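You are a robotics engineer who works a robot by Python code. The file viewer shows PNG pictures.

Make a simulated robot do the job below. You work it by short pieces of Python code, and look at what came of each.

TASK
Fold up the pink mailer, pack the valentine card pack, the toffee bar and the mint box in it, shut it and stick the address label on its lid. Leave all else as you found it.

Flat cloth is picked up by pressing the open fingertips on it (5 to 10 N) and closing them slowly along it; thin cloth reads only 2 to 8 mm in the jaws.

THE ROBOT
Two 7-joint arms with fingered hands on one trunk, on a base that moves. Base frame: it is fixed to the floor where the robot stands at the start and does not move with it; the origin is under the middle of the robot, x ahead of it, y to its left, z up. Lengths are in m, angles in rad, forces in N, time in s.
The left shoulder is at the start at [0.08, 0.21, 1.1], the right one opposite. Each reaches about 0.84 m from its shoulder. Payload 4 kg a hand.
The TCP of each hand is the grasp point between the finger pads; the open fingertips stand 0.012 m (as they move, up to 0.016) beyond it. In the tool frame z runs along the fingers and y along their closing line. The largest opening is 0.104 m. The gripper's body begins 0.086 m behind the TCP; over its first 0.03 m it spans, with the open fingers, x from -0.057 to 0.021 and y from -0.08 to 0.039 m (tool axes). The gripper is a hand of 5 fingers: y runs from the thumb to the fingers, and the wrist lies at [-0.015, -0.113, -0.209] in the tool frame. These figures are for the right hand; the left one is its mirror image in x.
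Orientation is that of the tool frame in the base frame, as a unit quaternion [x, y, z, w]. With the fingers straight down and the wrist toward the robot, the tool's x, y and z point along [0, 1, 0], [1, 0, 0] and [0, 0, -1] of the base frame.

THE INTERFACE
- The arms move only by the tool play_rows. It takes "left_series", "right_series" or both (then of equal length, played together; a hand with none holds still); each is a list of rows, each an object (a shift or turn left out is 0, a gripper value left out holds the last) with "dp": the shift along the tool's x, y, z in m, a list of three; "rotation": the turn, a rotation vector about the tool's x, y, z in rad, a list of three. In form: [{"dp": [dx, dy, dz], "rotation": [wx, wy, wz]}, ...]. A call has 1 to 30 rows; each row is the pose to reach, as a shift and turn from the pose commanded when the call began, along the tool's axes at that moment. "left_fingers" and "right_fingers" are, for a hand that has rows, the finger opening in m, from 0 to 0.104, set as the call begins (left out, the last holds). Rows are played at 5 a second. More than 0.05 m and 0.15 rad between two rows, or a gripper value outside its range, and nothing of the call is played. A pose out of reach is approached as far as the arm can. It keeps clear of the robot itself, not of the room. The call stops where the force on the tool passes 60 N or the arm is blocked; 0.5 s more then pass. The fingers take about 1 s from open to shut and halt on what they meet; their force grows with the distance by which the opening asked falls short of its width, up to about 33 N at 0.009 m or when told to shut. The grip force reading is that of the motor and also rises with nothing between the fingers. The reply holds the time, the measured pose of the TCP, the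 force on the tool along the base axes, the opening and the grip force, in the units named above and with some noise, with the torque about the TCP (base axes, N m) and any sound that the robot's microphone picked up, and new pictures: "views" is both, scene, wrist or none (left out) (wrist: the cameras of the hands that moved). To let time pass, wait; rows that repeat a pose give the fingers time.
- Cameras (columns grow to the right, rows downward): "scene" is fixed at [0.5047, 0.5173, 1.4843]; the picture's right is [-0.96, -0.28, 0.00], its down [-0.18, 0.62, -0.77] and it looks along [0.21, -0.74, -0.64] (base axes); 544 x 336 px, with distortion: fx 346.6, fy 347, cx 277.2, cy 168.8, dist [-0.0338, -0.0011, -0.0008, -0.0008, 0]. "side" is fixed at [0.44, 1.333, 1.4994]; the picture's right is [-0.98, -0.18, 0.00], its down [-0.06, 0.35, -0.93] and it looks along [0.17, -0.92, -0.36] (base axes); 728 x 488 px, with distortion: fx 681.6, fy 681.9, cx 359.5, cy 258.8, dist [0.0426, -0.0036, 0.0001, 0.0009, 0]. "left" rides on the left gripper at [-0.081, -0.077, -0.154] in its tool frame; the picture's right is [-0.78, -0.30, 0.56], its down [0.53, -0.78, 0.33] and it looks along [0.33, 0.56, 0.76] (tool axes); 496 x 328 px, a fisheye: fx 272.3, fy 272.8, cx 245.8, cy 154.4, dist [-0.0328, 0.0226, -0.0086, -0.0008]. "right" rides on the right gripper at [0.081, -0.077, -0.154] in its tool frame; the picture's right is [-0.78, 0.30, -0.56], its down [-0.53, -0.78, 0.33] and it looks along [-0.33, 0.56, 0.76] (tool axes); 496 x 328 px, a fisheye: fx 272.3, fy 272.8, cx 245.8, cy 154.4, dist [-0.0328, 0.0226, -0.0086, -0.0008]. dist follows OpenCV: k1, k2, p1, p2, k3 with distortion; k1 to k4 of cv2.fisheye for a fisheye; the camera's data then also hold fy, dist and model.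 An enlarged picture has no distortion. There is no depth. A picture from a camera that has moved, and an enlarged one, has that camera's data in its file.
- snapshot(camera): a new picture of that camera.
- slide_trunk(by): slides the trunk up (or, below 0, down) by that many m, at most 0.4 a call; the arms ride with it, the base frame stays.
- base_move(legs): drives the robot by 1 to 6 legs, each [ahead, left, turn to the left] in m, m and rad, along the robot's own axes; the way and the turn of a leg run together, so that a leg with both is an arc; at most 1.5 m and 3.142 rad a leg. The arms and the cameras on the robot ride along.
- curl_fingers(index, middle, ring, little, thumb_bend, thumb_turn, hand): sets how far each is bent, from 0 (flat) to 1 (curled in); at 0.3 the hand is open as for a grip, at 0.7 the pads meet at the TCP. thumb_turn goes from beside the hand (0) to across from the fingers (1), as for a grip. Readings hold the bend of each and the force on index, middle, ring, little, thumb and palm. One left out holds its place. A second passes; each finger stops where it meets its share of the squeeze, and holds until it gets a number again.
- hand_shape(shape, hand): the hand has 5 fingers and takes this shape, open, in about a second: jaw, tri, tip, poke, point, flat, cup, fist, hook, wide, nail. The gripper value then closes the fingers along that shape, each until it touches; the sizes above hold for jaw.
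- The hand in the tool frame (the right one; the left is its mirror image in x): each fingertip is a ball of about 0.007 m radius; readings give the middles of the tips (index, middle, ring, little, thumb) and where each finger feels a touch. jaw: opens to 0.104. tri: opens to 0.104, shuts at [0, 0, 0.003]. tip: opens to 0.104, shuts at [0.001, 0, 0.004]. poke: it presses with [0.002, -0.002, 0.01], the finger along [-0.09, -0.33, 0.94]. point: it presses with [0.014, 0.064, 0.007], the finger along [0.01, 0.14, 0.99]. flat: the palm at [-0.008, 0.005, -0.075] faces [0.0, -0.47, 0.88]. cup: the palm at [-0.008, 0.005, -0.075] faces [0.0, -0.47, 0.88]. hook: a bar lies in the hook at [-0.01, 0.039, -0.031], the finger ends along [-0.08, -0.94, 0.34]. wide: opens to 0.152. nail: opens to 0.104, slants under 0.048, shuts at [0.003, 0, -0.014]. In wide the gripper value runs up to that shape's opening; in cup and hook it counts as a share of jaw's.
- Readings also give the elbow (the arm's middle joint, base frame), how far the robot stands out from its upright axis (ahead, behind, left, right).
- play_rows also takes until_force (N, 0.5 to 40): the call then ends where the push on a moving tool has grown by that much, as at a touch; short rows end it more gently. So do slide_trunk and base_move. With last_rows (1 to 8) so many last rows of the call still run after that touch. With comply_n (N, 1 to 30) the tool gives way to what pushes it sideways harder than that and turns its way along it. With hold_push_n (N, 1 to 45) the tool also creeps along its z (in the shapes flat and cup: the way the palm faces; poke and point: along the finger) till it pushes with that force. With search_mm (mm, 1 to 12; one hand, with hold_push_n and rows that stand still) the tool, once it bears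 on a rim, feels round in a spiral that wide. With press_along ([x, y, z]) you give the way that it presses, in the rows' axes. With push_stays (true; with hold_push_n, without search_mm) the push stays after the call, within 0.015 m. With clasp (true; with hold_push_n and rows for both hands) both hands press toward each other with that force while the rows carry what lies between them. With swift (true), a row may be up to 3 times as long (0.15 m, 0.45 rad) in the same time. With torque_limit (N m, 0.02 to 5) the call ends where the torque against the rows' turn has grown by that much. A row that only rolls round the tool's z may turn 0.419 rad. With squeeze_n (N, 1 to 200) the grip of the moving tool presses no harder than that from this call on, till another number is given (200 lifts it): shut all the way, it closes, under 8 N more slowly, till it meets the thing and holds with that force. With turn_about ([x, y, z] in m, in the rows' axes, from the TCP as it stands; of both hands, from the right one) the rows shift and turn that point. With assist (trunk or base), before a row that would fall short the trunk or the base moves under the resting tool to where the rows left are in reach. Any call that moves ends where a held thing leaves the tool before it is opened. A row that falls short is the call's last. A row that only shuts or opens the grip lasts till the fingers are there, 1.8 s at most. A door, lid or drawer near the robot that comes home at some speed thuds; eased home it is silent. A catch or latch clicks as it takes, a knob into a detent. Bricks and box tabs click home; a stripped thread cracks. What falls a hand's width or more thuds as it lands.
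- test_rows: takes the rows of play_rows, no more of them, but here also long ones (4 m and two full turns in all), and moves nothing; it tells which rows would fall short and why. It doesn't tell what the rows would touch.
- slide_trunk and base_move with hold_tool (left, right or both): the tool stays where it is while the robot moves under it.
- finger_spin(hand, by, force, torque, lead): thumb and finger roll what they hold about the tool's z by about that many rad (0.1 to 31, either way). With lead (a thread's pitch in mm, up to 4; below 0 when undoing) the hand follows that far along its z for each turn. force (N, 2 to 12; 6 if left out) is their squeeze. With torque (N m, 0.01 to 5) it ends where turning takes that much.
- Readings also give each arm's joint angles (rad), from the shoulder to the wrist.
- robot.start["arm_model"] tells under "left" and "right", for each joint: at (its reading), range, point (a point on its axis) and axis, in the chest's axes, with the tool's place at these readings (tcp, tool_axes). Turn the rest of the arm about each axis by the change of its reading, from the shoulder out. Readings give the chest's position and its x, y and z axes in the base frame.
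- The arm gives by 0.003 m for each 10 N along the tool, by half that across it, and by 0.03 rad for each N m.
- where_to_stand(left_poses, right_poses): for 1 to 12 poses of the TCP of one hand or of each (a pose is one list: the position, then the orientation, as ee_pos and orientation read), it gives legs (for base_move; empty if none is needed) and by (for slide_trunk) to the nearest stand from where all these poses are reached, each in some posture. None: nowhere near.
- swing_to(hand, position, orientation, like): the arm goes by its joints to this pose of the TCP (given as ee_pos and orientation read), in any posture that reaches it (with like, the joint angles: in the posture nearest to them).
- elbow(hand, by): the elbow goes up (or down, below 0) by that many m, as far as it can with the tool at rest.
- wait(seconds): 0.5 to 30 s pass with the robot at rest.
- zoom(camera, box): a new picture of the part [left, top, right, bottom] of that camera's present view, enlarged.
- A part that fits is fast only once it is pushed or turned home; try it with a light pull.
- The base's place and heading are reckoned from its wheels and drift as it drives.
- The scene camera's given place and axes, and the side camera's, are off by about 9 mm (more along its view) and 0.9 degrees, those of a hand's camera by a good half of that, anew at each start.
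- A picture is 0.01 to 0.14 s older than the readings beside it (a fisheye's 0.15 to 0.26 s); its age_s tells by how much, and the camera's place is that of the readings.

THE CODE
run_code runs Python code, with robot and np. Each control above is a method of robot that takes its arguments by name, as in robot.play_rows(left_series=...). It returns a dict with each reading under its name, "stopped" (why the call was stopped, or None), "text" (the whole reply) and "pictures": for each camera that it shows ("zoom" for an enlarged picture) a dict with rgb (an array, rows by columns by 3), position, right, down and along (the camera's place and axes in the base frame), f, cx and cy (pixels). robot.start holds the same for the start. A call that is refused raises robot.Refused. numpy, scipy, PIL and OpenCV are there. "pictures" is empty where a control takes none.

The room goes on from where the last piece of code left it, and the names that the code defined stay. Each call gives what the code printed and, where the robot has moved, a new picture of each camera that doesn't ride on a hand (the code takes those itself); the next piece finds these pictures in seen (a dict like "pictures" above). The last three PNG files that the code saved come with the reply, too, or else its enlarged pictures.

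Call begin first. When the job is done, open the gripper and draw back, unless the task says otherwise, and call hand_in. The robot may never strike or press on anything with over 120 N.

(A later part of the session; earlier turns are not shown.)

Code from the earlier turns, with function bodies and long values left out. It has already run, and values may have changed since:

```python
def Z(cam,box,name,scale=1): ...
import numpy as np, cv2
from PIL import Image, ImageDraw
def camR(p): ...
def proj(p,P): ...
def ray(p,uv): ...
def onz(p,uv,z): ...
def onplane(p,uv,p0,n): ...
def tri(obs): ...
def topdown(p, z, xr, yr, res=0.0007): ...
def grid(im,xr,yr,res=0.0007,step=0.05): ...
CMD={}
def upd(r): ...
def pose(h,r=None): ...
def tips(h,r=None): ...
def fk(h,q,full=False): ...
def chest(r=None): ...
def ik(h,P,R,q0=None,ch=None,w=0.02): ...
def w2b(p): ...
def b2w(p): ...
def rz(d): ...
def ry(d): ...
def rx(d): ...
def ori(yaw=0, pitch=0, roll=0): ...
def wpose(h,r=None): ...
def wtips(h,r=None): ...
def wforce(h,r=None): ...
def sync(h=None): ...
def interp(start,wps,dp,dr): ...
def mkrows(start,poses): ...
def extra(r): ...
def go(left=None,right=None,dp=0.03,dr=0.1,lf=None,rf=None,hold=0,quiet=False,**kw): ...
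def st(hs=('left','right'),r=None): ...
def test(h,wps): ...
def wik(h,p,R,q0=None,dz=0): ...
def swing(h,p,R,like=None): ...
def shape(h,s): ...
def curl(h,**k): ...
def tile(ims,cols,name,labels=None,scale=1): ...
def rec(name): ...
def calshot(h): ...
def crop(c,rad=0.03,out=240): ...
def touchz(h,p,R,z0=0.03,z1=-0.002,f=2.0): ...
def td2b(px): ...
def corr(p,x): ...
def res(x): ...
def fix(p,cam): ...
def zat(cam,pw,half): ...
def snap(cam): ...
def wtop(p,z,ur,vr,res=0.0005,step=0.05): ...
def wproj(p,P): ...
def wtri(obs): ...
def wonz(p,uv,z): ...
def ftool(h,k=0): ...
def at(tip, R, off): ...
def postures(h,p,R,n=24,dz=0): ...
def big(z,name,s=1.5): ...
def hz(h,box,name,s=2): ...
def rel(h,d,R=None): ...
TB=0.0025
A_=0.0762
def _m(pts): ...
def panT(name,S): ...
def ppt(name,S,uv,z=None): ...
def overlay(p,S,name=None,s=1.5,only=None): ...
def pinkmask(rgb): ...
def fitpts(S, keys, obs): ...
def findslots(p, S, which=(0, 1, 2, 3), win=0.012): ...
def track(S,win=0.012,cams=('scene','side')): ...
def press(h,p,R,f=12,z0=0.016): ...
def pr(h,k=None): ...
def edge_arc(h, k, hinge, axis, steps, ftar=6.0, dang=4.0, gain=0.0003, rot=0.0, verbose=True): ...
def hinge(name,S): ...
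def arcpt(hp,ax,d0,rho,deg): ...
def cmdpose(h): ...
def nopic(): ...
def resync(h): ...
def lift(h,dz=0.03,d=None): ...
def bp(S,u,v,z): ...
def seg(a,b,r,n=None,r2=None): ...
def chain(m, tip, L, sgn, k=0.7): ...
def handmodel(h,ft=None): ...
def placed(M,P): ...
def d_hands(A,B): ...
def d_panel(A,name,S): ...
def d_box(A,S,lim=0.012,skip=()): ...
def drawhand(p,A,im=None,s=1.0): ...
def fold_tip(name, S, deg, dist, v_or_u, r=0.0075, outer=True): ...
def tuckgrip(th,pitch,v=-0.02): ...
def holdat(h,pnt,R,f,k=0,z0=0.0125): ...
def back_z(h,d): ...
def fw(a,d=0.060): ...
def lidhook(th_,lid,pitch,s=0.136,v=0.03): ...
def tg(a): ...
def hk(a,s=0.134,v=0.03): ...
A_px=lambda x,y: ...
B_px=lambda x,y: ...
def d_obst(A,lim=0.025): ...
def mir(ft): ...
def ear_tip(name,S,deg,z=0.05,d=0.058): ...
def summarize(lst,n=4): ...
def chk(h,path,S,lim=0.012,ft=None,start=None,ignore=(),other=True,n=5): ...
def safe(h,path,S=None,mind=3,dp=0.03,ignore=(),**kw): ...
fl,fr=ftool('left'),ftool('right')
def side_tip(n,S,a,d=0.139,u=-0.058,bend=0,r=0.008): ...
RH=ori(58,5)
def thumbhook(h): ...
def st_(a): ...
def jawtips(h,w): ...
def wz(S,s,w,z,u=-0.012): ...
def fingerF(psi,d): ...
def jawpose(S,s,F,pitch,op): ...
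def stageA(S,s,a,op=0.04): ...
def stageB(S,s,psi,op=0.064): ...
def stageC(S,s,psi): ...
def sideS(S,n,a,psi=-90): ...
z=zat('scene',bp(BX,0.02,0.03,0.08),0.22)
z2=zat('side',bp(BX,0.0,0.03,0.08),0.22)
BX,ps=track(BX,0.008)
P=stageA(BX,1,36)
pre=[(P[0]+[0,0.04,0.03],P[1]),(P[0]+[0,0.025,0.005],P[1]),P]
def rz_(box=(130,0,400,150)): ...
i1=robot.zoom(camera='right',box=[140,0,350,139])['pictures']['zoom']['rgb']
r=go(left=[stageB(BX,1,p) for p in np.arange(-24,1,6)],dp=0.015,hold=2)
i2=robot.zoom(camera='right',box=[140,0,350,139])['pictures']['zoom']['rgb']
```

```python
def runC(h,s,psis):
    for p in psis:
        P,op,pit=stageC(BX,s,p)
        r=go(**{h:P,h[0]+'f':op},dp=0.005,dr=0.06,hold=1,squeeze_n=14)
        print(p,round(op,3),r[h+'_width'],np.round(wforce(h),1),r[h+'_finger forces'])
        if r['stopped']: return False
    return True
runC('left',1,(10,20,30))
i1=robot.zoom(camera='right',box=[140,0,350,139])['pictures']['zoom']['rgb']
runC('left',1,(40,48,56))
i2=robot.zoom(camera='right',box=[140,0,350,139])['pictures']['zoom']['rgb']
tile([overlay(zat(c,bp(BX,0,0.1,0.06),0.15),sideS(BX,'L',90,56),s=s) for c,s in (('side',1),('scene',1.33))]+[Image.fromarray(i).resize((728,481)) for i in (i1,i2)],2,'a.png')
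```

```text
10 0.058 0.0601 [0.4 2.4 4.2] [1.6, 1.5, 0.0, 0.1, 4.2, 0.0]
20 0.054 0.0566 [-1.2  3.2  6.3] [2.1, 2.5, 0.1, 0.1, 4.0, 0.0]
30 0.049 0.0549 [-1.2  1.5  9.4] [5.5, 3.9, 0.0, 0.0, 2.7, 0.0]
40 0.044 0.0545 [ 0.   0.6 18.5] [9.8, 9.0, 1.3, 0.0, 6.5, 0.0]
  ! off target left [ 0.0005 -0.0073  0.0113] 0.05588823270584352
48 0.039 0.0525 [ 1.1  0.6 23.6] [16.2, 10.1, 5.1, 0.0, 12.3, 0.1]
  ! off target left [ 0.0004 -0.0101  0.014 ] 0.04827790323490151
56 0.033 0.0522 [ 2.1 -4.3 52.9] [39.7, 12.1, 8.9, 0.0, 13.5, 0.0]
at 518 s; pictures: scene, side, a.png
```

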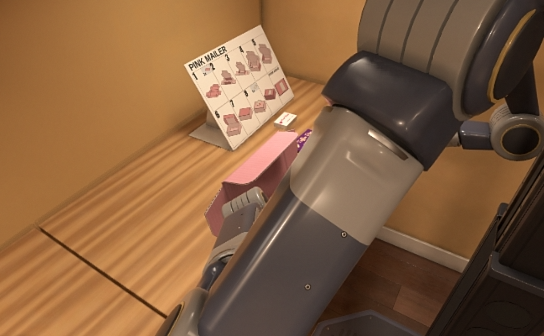

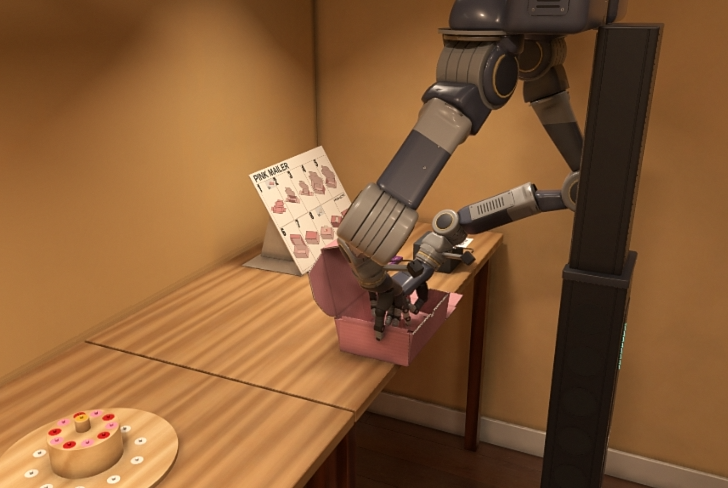

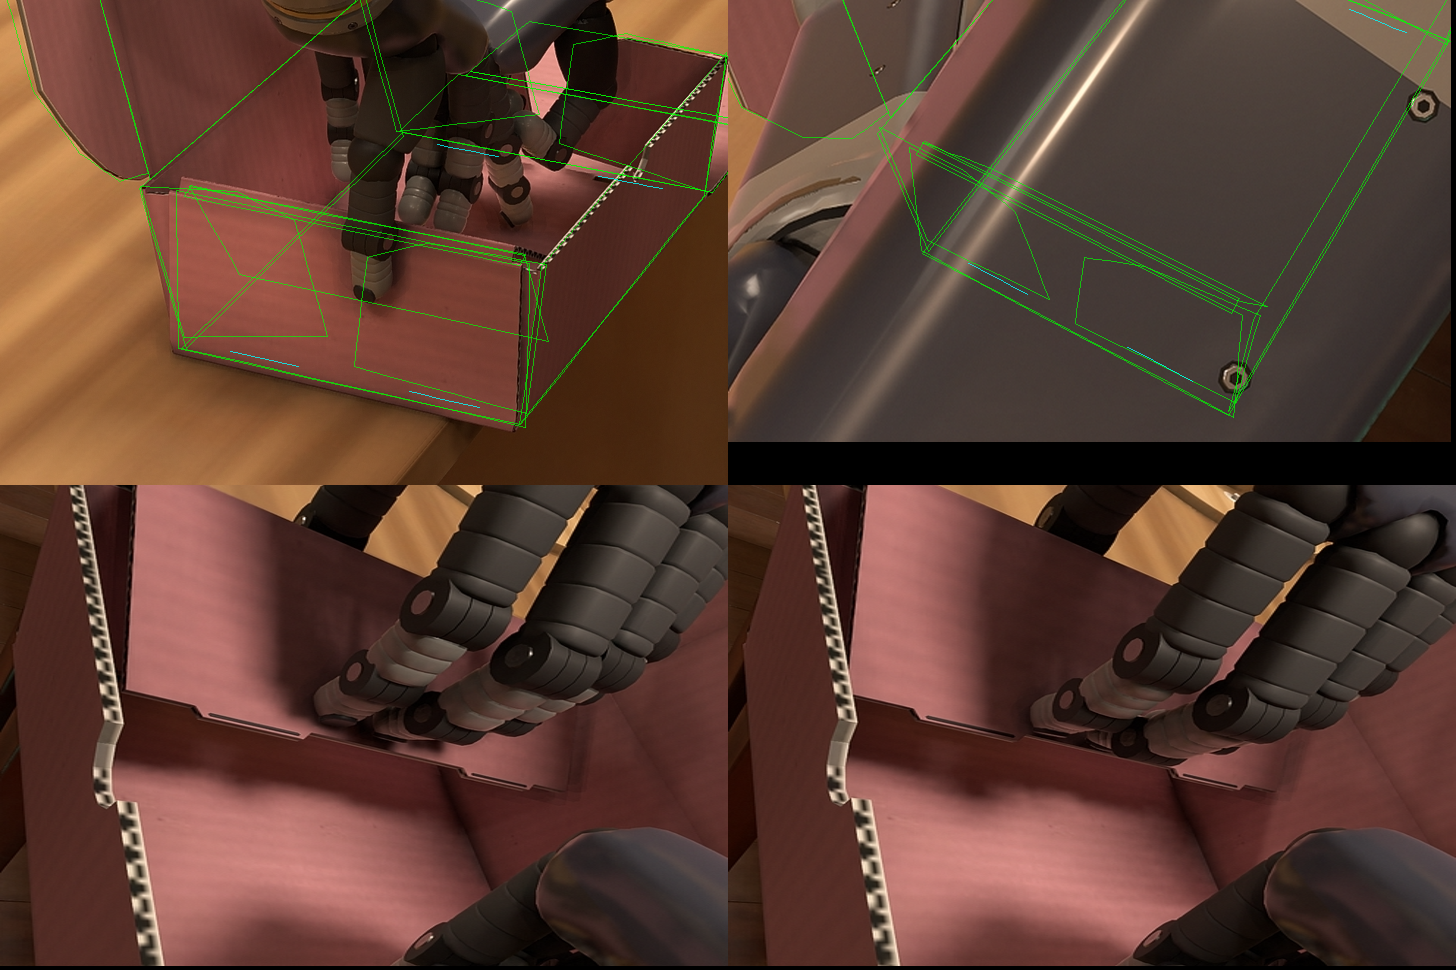

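```python
resync('left'); print(CMD['left'][0],wpose('left')[0])
P,op,pit=stageC(BX,1,20)
r=go(left=[rel('left',(0,0,0.02)),P],lf=op+0.003,dp=0.01,dr=0.08,hold=1); pr('left')
P,op,pit=stageC(BX,1,0)
r=go(left=P,lf=op,dp=0.008,dr=0.08,hold=1); pr('left')
r=go(left=[stageB(BX,1,p) for p in (-8,-16,-24,-32)],dp=0.015,hold=1); pr('left')
i1=robot.zoom(camera='right',box=[140,0,350,139])['pictures']['zoom']['rgb']
tile([overlay(zat(c,bp(BX,0,0.1,0.06),0.15),sideS(BX,'L',90,-32),s=s) for c,s in (('side',1),('scene',1.33))]+[Image.fromarray(i1).resize((728,481))],2,'a.png')
```

```text
[-0.1763  0.1077  0.034 ] [-0.1755  0.0896  0.0591]
l [-0.1763  0.0928  0.0603] F [-0.3  1.3  1.1] [0.0, 0.4, 0.1, 0.0, 1.0, 0.0] [None, [0.0132, 0.0322, 0.0118], None, None, [-0.0003, -0.0309, 0.0054]]
l [-0.1757  0.0922  0.0709] F [-0.2  3.   0. ] [0.0, 0.1, 0.1, 0.0, 2.3, 0.0] [None, None, None, None, [0.0002, -0.0347, 0.0059]]
l [-0.1767  0.1045  0.096 ] F [-0.6 -0.2  0.9] [0.1, 0.0, 0.1, 0.0, 0.4, 0.0] [None, None, None, None, [0.0004, -0.0343, 0.0075]]
at 524 s; pictures: scene, side, a.png
```

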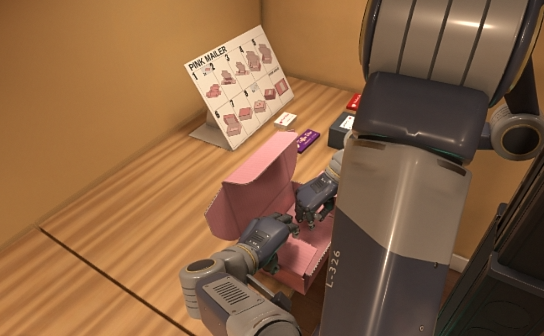

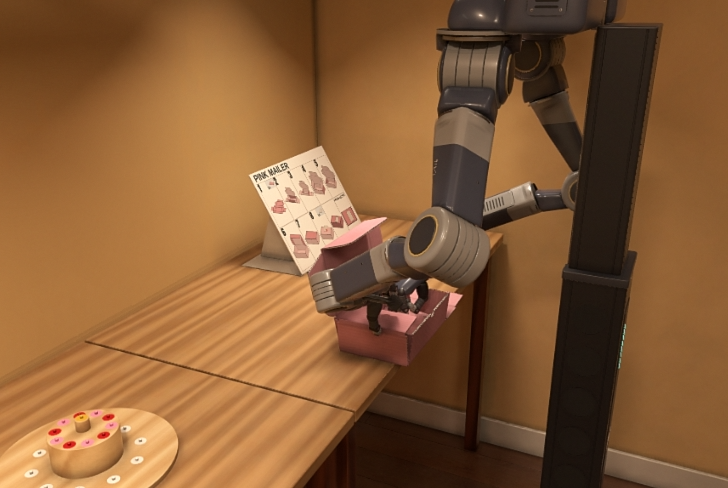

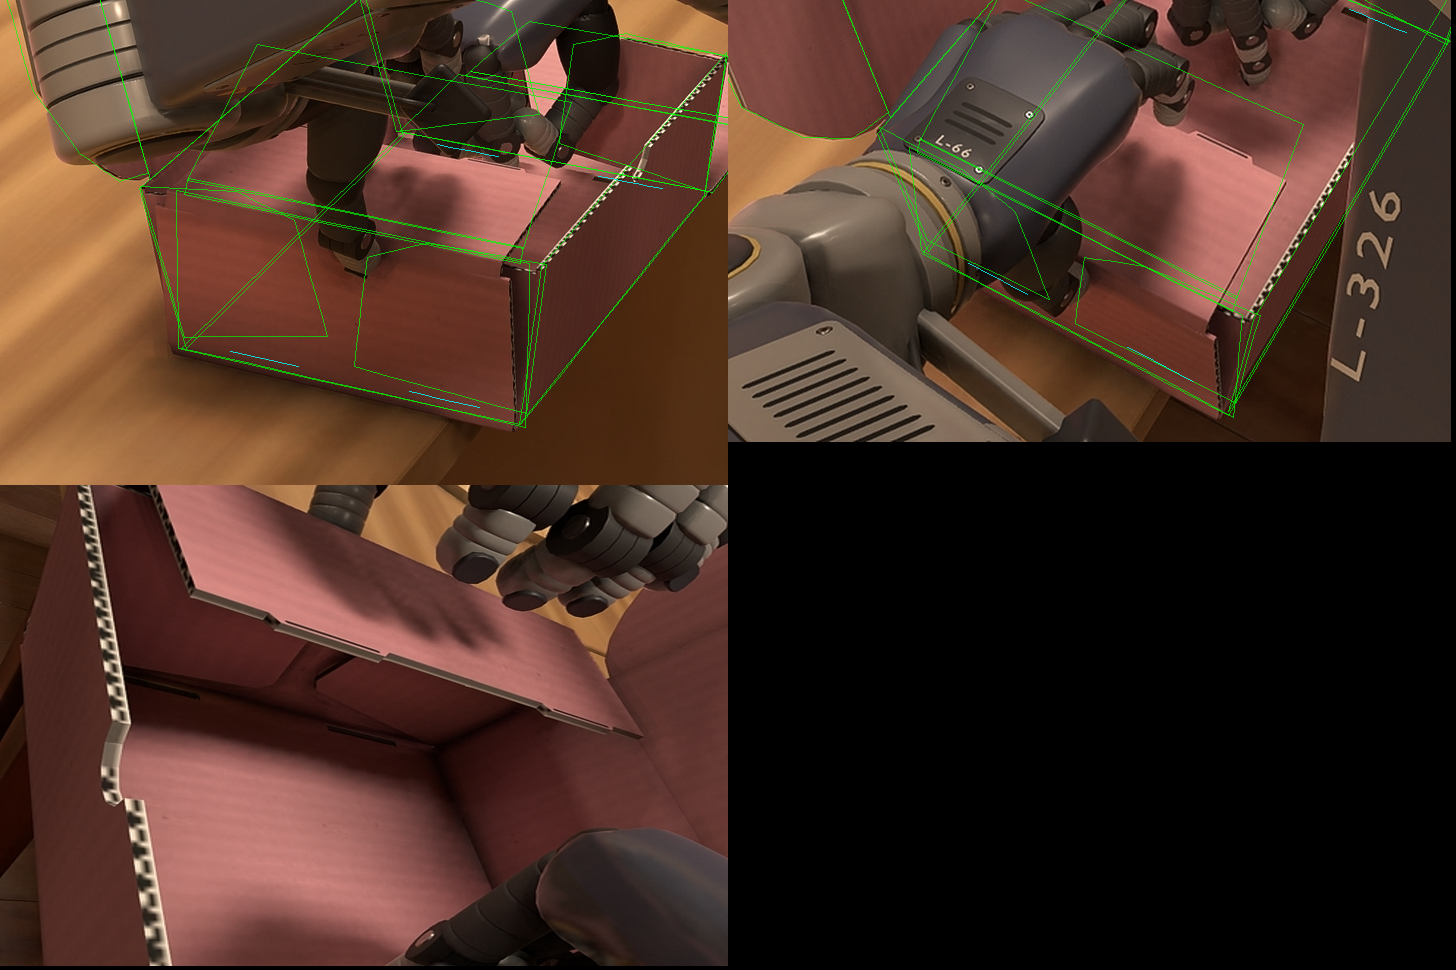

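```python
z1=zat('side',bp(BX,-0.07,0.11,0.07),0.045); z2=zat('side',bp(BX,0.07,0.11,0.07),0.045); z3=zat('scene',bp(BX,-0.07,0.11,0.07),0.05); z4=zat('scene',bp(BX,0.07,0.11,0.07),0.05)
pl=snap('left')
uv=wproj(pl,bp(BX,-0.07,0.115,0.07))[0]; z5=robot.zoom(camera='left',box=[int(uv[0]-60),int(uv[1]-40),int(uv[0]+60),int(uv[1]+40)])['pictures']['zoom']
z6=robot.zoom(camera='right',box=[150,0,260,73])['pictures']['zoom']
tile([Image.fromarray(z['rgb']).resize((660,440),Image.LANCZOS) for z in (z1,z2,z3,z4,z5,z6)],2,'a.png')
```

```text
at 524 s; pictures: a.png
```

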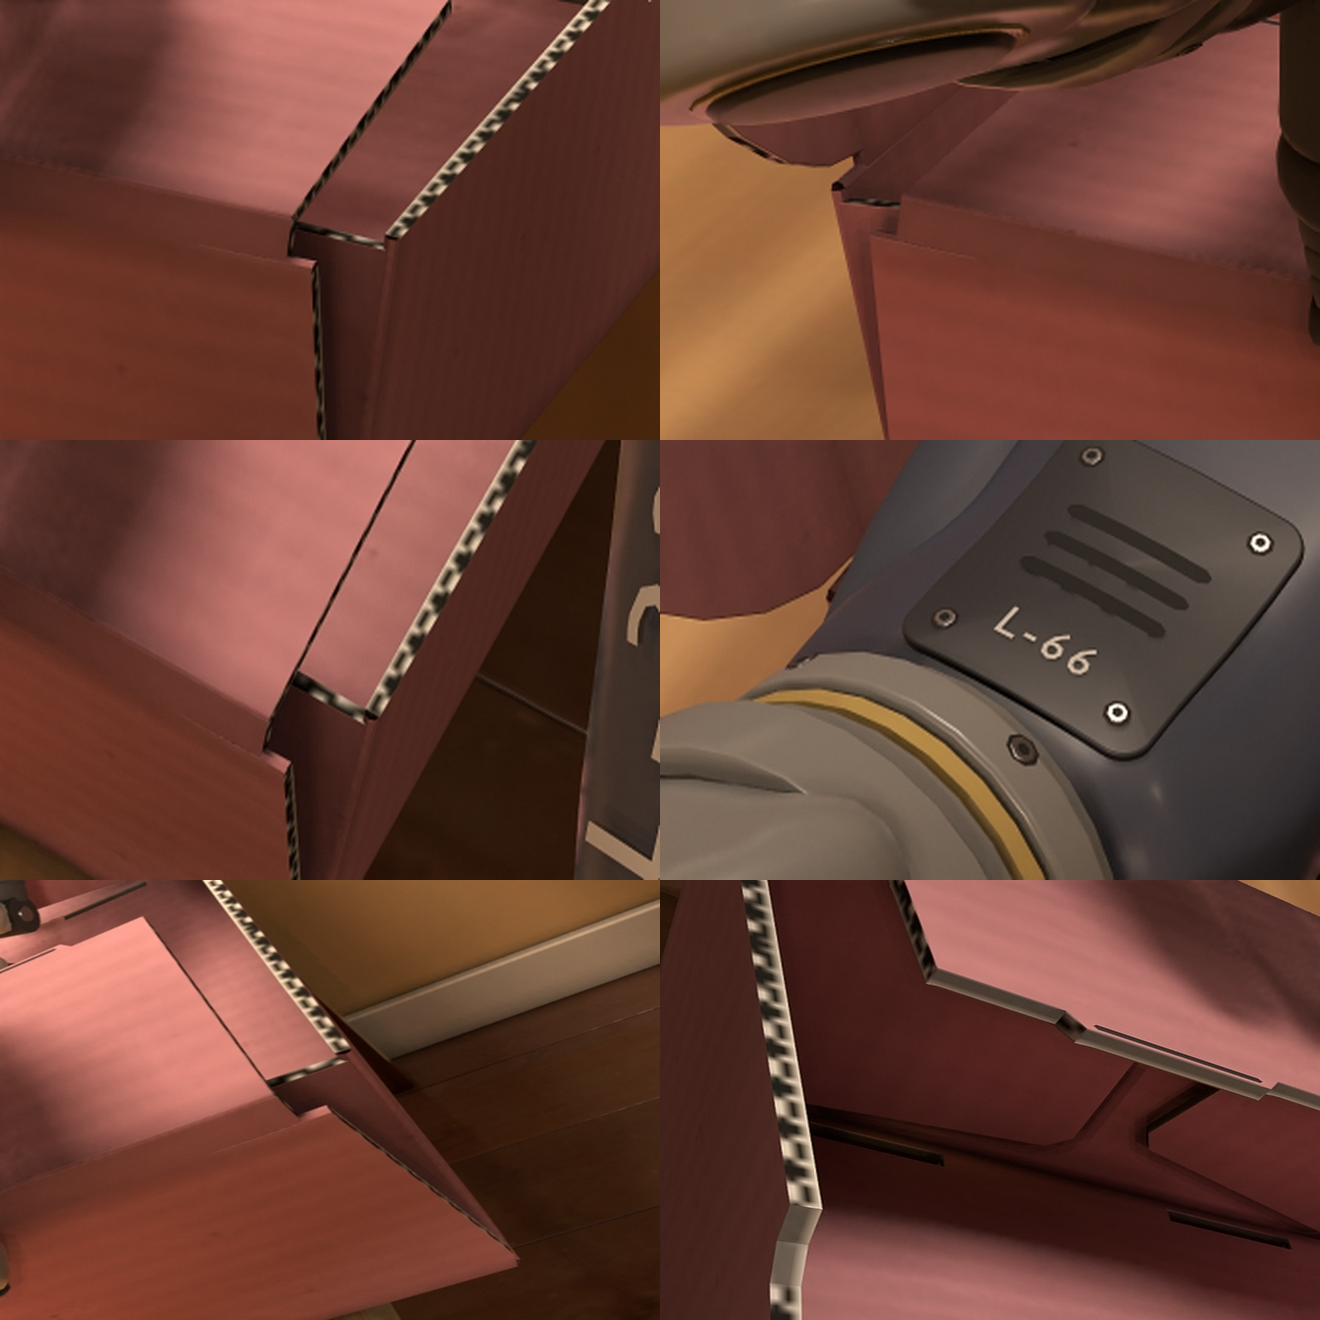

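```python
BX.update(u=-0.1625,yaw=-0.7); BX.update(sideS(BX,'L',81,-15)); BX.update(topL=25,inL=78)
lift('right',0.02)
safe('right',[at(bp(BX,-0.01,-0.06,0.09),RH,fr),at(bp(BX,-0.02,-0.115,0.125),ori(85,0,-5),fr)])
shape('right','jaw'); go(right=CMD['right'],rf=0.035,hold=3)
def eargrip(S,wall,ear=86,n='R',d=0.054,zz=0.043):
    s=1 if n=='L' else -1
    T=dict(S,back=wall); T['earB'+n]=ear
    p=ppt('earB'+n,T,(A_+zz,s*(0.1133+d)),z=TB/2); R=ori(S['yaw']-s*(180-ear),0,s*(20-(89-wall)))
    return (p+R.apply([0,0,-0.003]),R),T
P,T=eargrip(BX,73.5); print(P[0])
A=placed(handmodel('right'),P); print(d_box(A,T,0.012))
P2,T2=eargrip(BX,89,89); print(d_box(placed(handmodel('right',jawtips('right',0.003)),P2),T2,0.012))
print(test('right',[(P[0]+[0,0,0.05],P[1]),P,P2]).split('\n')[0])
safe('right',[(P[0]+[-0.005,0,0.05],P[1])]); safe('right',P,dp=0.012,hold=1)
z=robot.zoom(camera='right',box=[150,70,350,200])['pictures']['zoom']
tile([overlay(zat('side',bp(BX,0,-0.05,0.06),0.16),BX,s=1),overlay(zat('scene',bp(BX,0,-0.03,0.06),0.16),BX,s=1.33),overlay(z,BX,s=1.45)],2,'a.png')
```

```text
[-0.1274 -0.1174  0.0608]
[(12, 'little', 'back'), (12, 'little', 'lid')]
[(0, 'index', 'earBR'), (0, 'middle', 'earBR'), (0, 'thumb', 'earBR'), (1, 'ring', 'earBR'), (2, 'little', 'earBR'), (11, 'little', 'back'), (11, 'little', 'lid'), (12, 'little', 'dustR')]
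every row is in reach
  near: [(12, 'little', 'back'), (12, 'little', 'lid')]
at 533 s; pictures: scene, side, a.png
```

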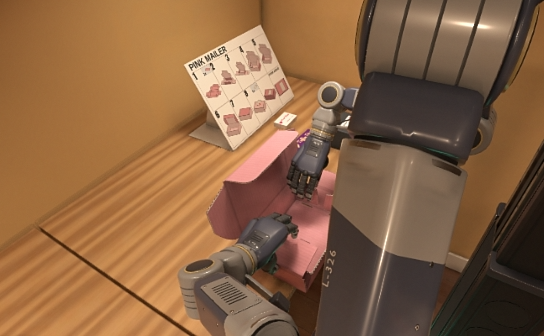

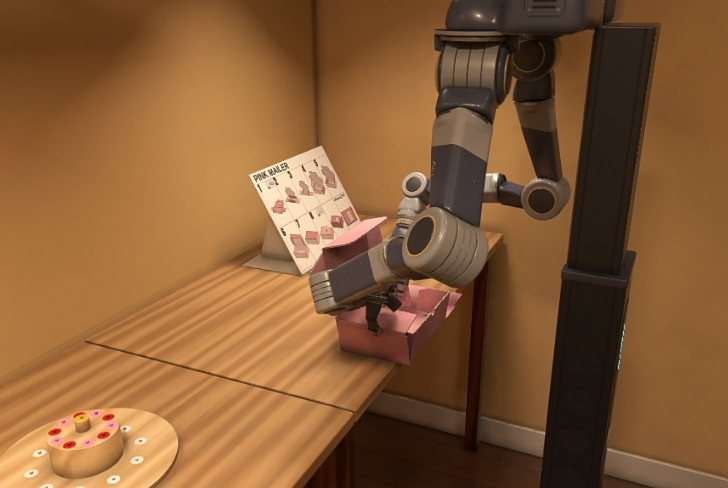

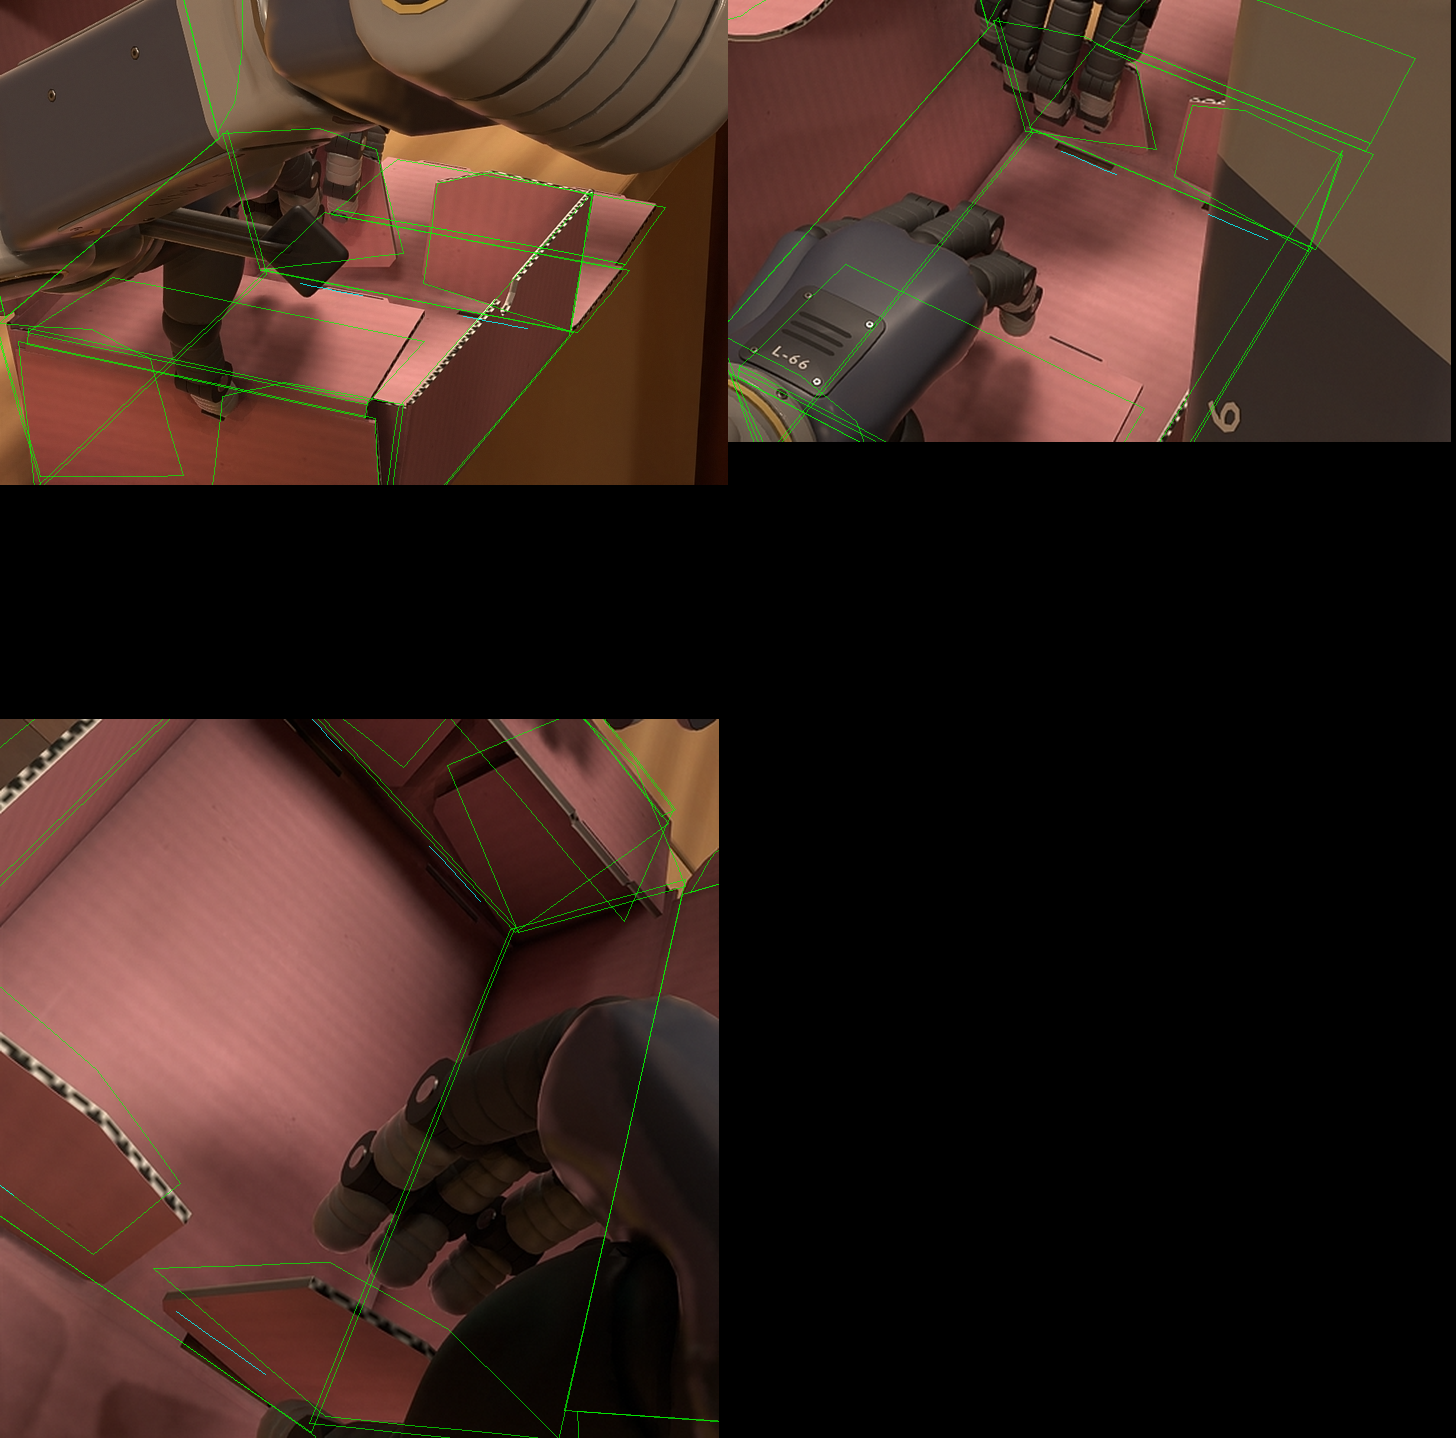

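```python
zc=zat('scene',bp(BX,0,-0.03,0.06),0.16); zs=zat('side',bp(BX,0,0.03,0.04),0.18)
obs=findslots(zc,BX,which=(3,),win=0.008)+findslots(zs,BX,which=(3,),win=0.008); print(len(obs))
for o in obs: print(wonz(o[0],o[1],TB),ppt('base',BX,o[3]))
BX.update(u=-0.162,v=-0.003,yaw=0,back=75.5)
tile([overlay(zs,BX,s=1.2,only=['base','front','back','outL','earBR','earFR','outR']),overlay(zc,BX,s=1.3,only=['base','front','back','earBR','earFR','outR'])],2,'a.png')
```

```text
1
[-0.1194 -0.1144  0.0025] [-0.1234 -0.1116  0.0025]
at 533 s; pictures: a.png
```

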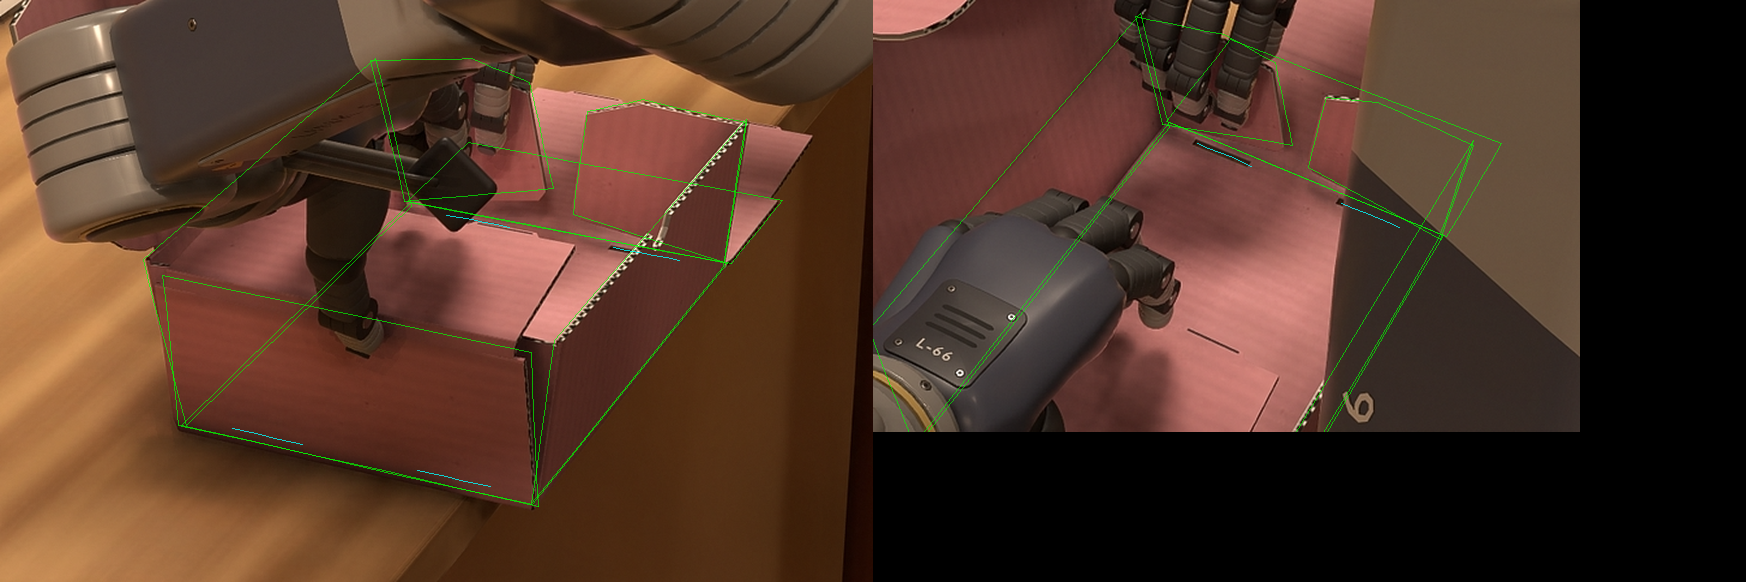

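```python
BX.update(u=-0.1608,v=-0.003,yaw=0.3)
P,T=eargrip(BX,75.5,90)
go(right=P,dp=0.005); r=go(right=P,rf=0.0,squeeze_n=22,hold=4); pr('right')
r=go(right=[eargrip(BX,a,90)[0] for a in np.linspace(77.5,89.5,7)],hold=2); pr('right'); print(r.get('right_mean force'))
BX.update(back=89,earBR=90)
r=go(left=[stageB(BX,1,p) for p in (-24,-16,-8)],dp=0.01,hold=2); pr('left'); pr('right')
zs=zat('side',bp(BX,0,0.05,0.07),0.17); zc=zat('scene',bp(BX,0,0.0,0.08),0.2)
z=robot.zoom(camera='right',box=[170,30,370,162])['pictures']['zoom']
tile([overlay(zs,sideS(BX,'L',90,-8),s=1,only=['base','front','back','outL','lid','dustL']),overlay(zc,BX,s=1.33,only=['base','front','back','lid','dustL','earBR']),Image.fromarray(z['rgb']).resize((728,481))],2,'a.png')
```

```text
r [-0.1254 -0.1159  0.0589] F [ 0.8 -0.9  0.6] [14.7, 3.5, 1.7, 0.1, 20.5, 0.0] [[0.0083, 0.0011, 0.0045], [-0.0104, -0.0025, 0.0026], [-0.0267, -0.0038, -0.0014], None, [0.0007, -0.0035, 0.0025]]
r [-0.1397 -0.1171  0.0473] F [ 0.8 -0.3 -0.5] [14.5, 4.1, 1.2, 0.1, 20.3, 0.0] [[0.006, 0.0008, 0.0042], [-0.0113, -0.0024, 0.0027], [-0.0266, -0.004, -0.0005], None, [0.0003, -0.0028, 0.0035]]
[-0.1, -0.36, 0.02]
l [-0.1731  0.091   0.0781] F [ 0.   0.7 -1.2] [0.0, 0.0, 0.0, 0.1, 0.8, 0.0] [None, None, None, None, [0.0003, -0.0324, 0.0055]]
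r [-0.1396 -0.1173  0.0473] F [ 0.7 -1.   0.5] [16.5, 3.2, 2.3, 0.0, 22.6, 0.0] [[0.0071, 0.0001, 0.0044], [-0.0102, -0.0013, 0.0029], [-0.0272, -0.0038, 0.0002], None, [0.0004, -0.0043, 0.0033]]
at 541 s; pictures: scene, side, a.png
```

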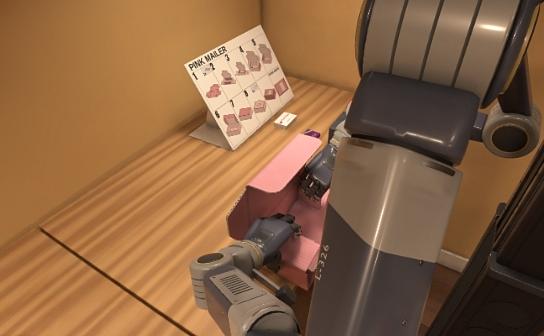

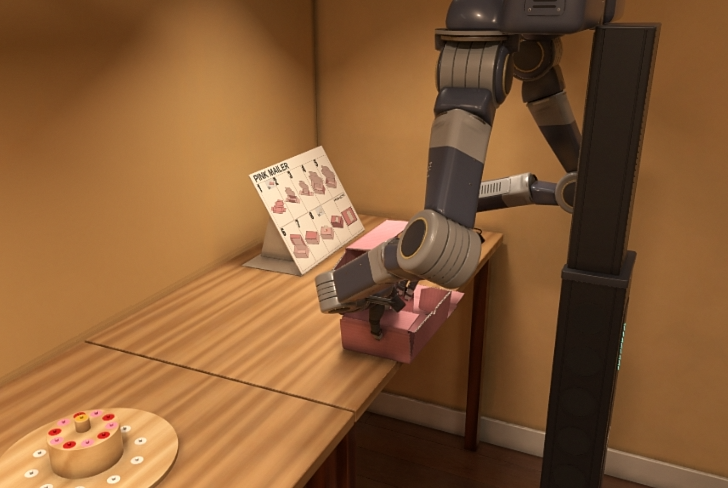

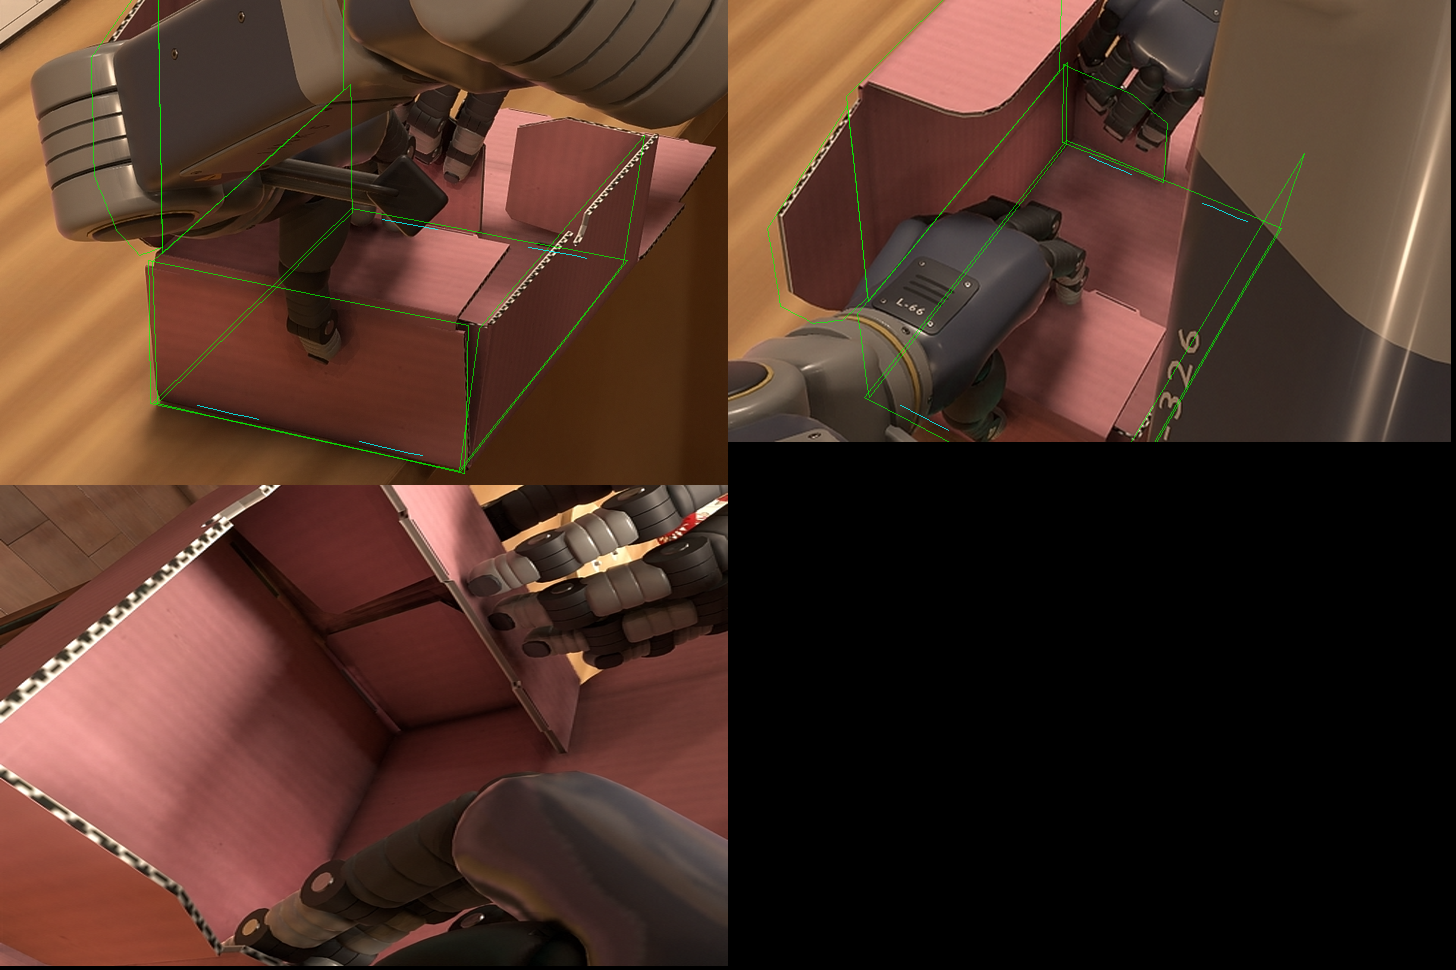

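```python
BX.update(u=-0.163,v=-0.0055,yaw=-0.5)
def runC(h,s,psis,fmax=7.5):
    for p in psis:
        P,op,pit=stageC(BX,s,p)
        r=go(**{h:P,h[0]+'f':op},dp=0.004,dr=0.05,hold=1,squeeze_n=14)
        o='right' if h=='left' else 'left'
        print(p,round(op,3),r[h+'_width'],np.round(wforce(h),1),r[h+'_finger forces'],np.round(wforce(o),1))
        if r['stopped'] or np.linalg.norm(wforce(h))>fmax: print('guard'); return False
    return True
def rview(h='right',box=(170,30,370,162)): return Image.fromarray(robot.zoom(camera=h,box=list(box))['pictures']['zoom']['rgb']).resize((728,481))
ok=runC('left',1,(2,10,17,24,31,38,45))
zs=zat('side',bp(BX,0,0.05,0.07),0.17)
tile([overlay(zs,sideS(BX,'L',90,45),s=1,only=['base','front','back','outL','topL']),rview()],2,'a.png')
```

```text
2 0.061 0.0613 [0.3 1.5 1.8] [0.1, 0.3, 0.0, 0.0, 0.8, 0.0] [ 0.1 -0.9  0.9]
10 0.058 0.0467 [-0.3  2.   0.7] [0.4, 0.4, 0.0, 0.0, 2.2, 0.0] [ 0.4 -0.5 -0.2]
17 0.055 0.0544 [0.  0.7 0.3] [0.5, 0.1, 0.0, 0.0, 0.0, 0.0] [-0.3 -0.7  0.3]
24 0.052 0.0523 [ 0.1 -0.5  0. ] [0.5, 0.1, 0.0, 0.0, 0.1, 0.0] [ 1.   0.6 -0.6]
31 0.049 0.0491 [-0.5 -0.8  1.2] [0.0, 0.9, 0.0, 0.0, 0.0, 0.1] [ 1.  -0.8  0.1]
38 0.045 0.0459 [ 0.2 -0.8  1.2] [0.2, 0.8, 0.0, 0.0, 0.1, 0.0] [-0.1 -0.1  0.4]
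45 0.041 0.0354 [ 0.2  0.6 -0.2] [1.0, 0.3, 0.4, 0.0, 2.5, 0.0] [-0.5 -0.6 -0.3]
at 549 s; pictures: scene, side, a.png
```

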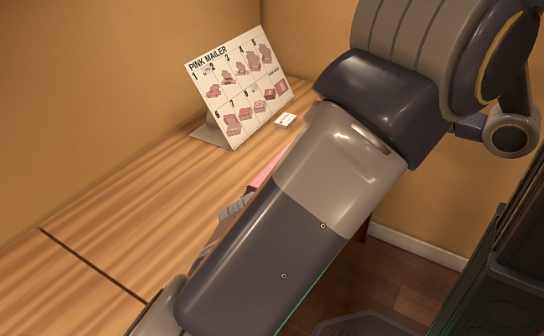

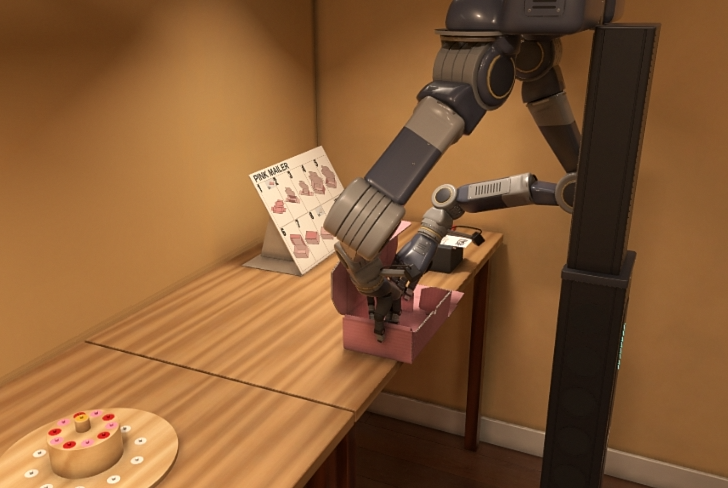

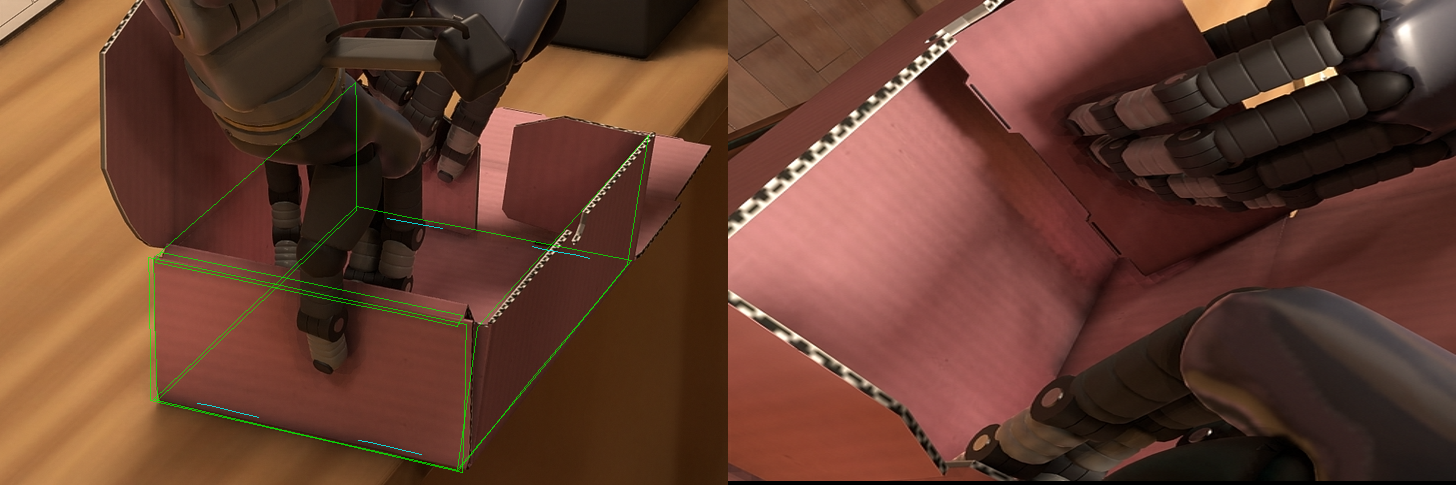

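```python
ok=runC('left',1,(53,61,69,76))
i1=rview()
if ok: ok=runC('left',1,(83,90))
zs=zat('side',bp(BX,0,0.05,0.07),0.17)
tile([i1,rview(),overlay(zs,sideS(BX,'L',90,90),s=1,only=['base','front','back','outL','topL']),zat('side',bp(BX,-0.06,0.11,0.06),0.05)['rgb']],2,'a.png')
```

```text
53 0.035 0.0348 [-0.4 -0.8  1.7] [0.8, 0.1, 0.8, 0.0, 0.1, 0.0] [ 0.   0.3 -0.3]
61 0.03 0.0267 [0.5 0.9 1.8] [1.6, 0.3, 0.1, 0.0, 3.4, 0.0] [-0.5  0.1  0.7]
69 0.023 0.022 [-0.6  1.3  2.3] [2.3, 0.3, 0.0, 0.0, 4.4, 0.0] [ 1.  -0.6  0.5]
76 0.018 0.0172 [-0.1  1.   2.8] [3.9, 1.3, 0.1, 0.0, 6.8, 0.0] [-0.4 -1.8 -0.1]
83 0.012 0.0152 [-0.4 -0.1  2. ] [5.5, 2.4, 0.6, 0.0, 7.8, 0.0] [-0.  -1.   0.1]
90 0.007 0.0144 [ 0.3 -1.1  3. ] [5.6, 2.7, 1.1, 0.3, 8.3, 0.0] [-0.5  0.4  0.4]
at 554 s; pictures: scene, side, a.png
```

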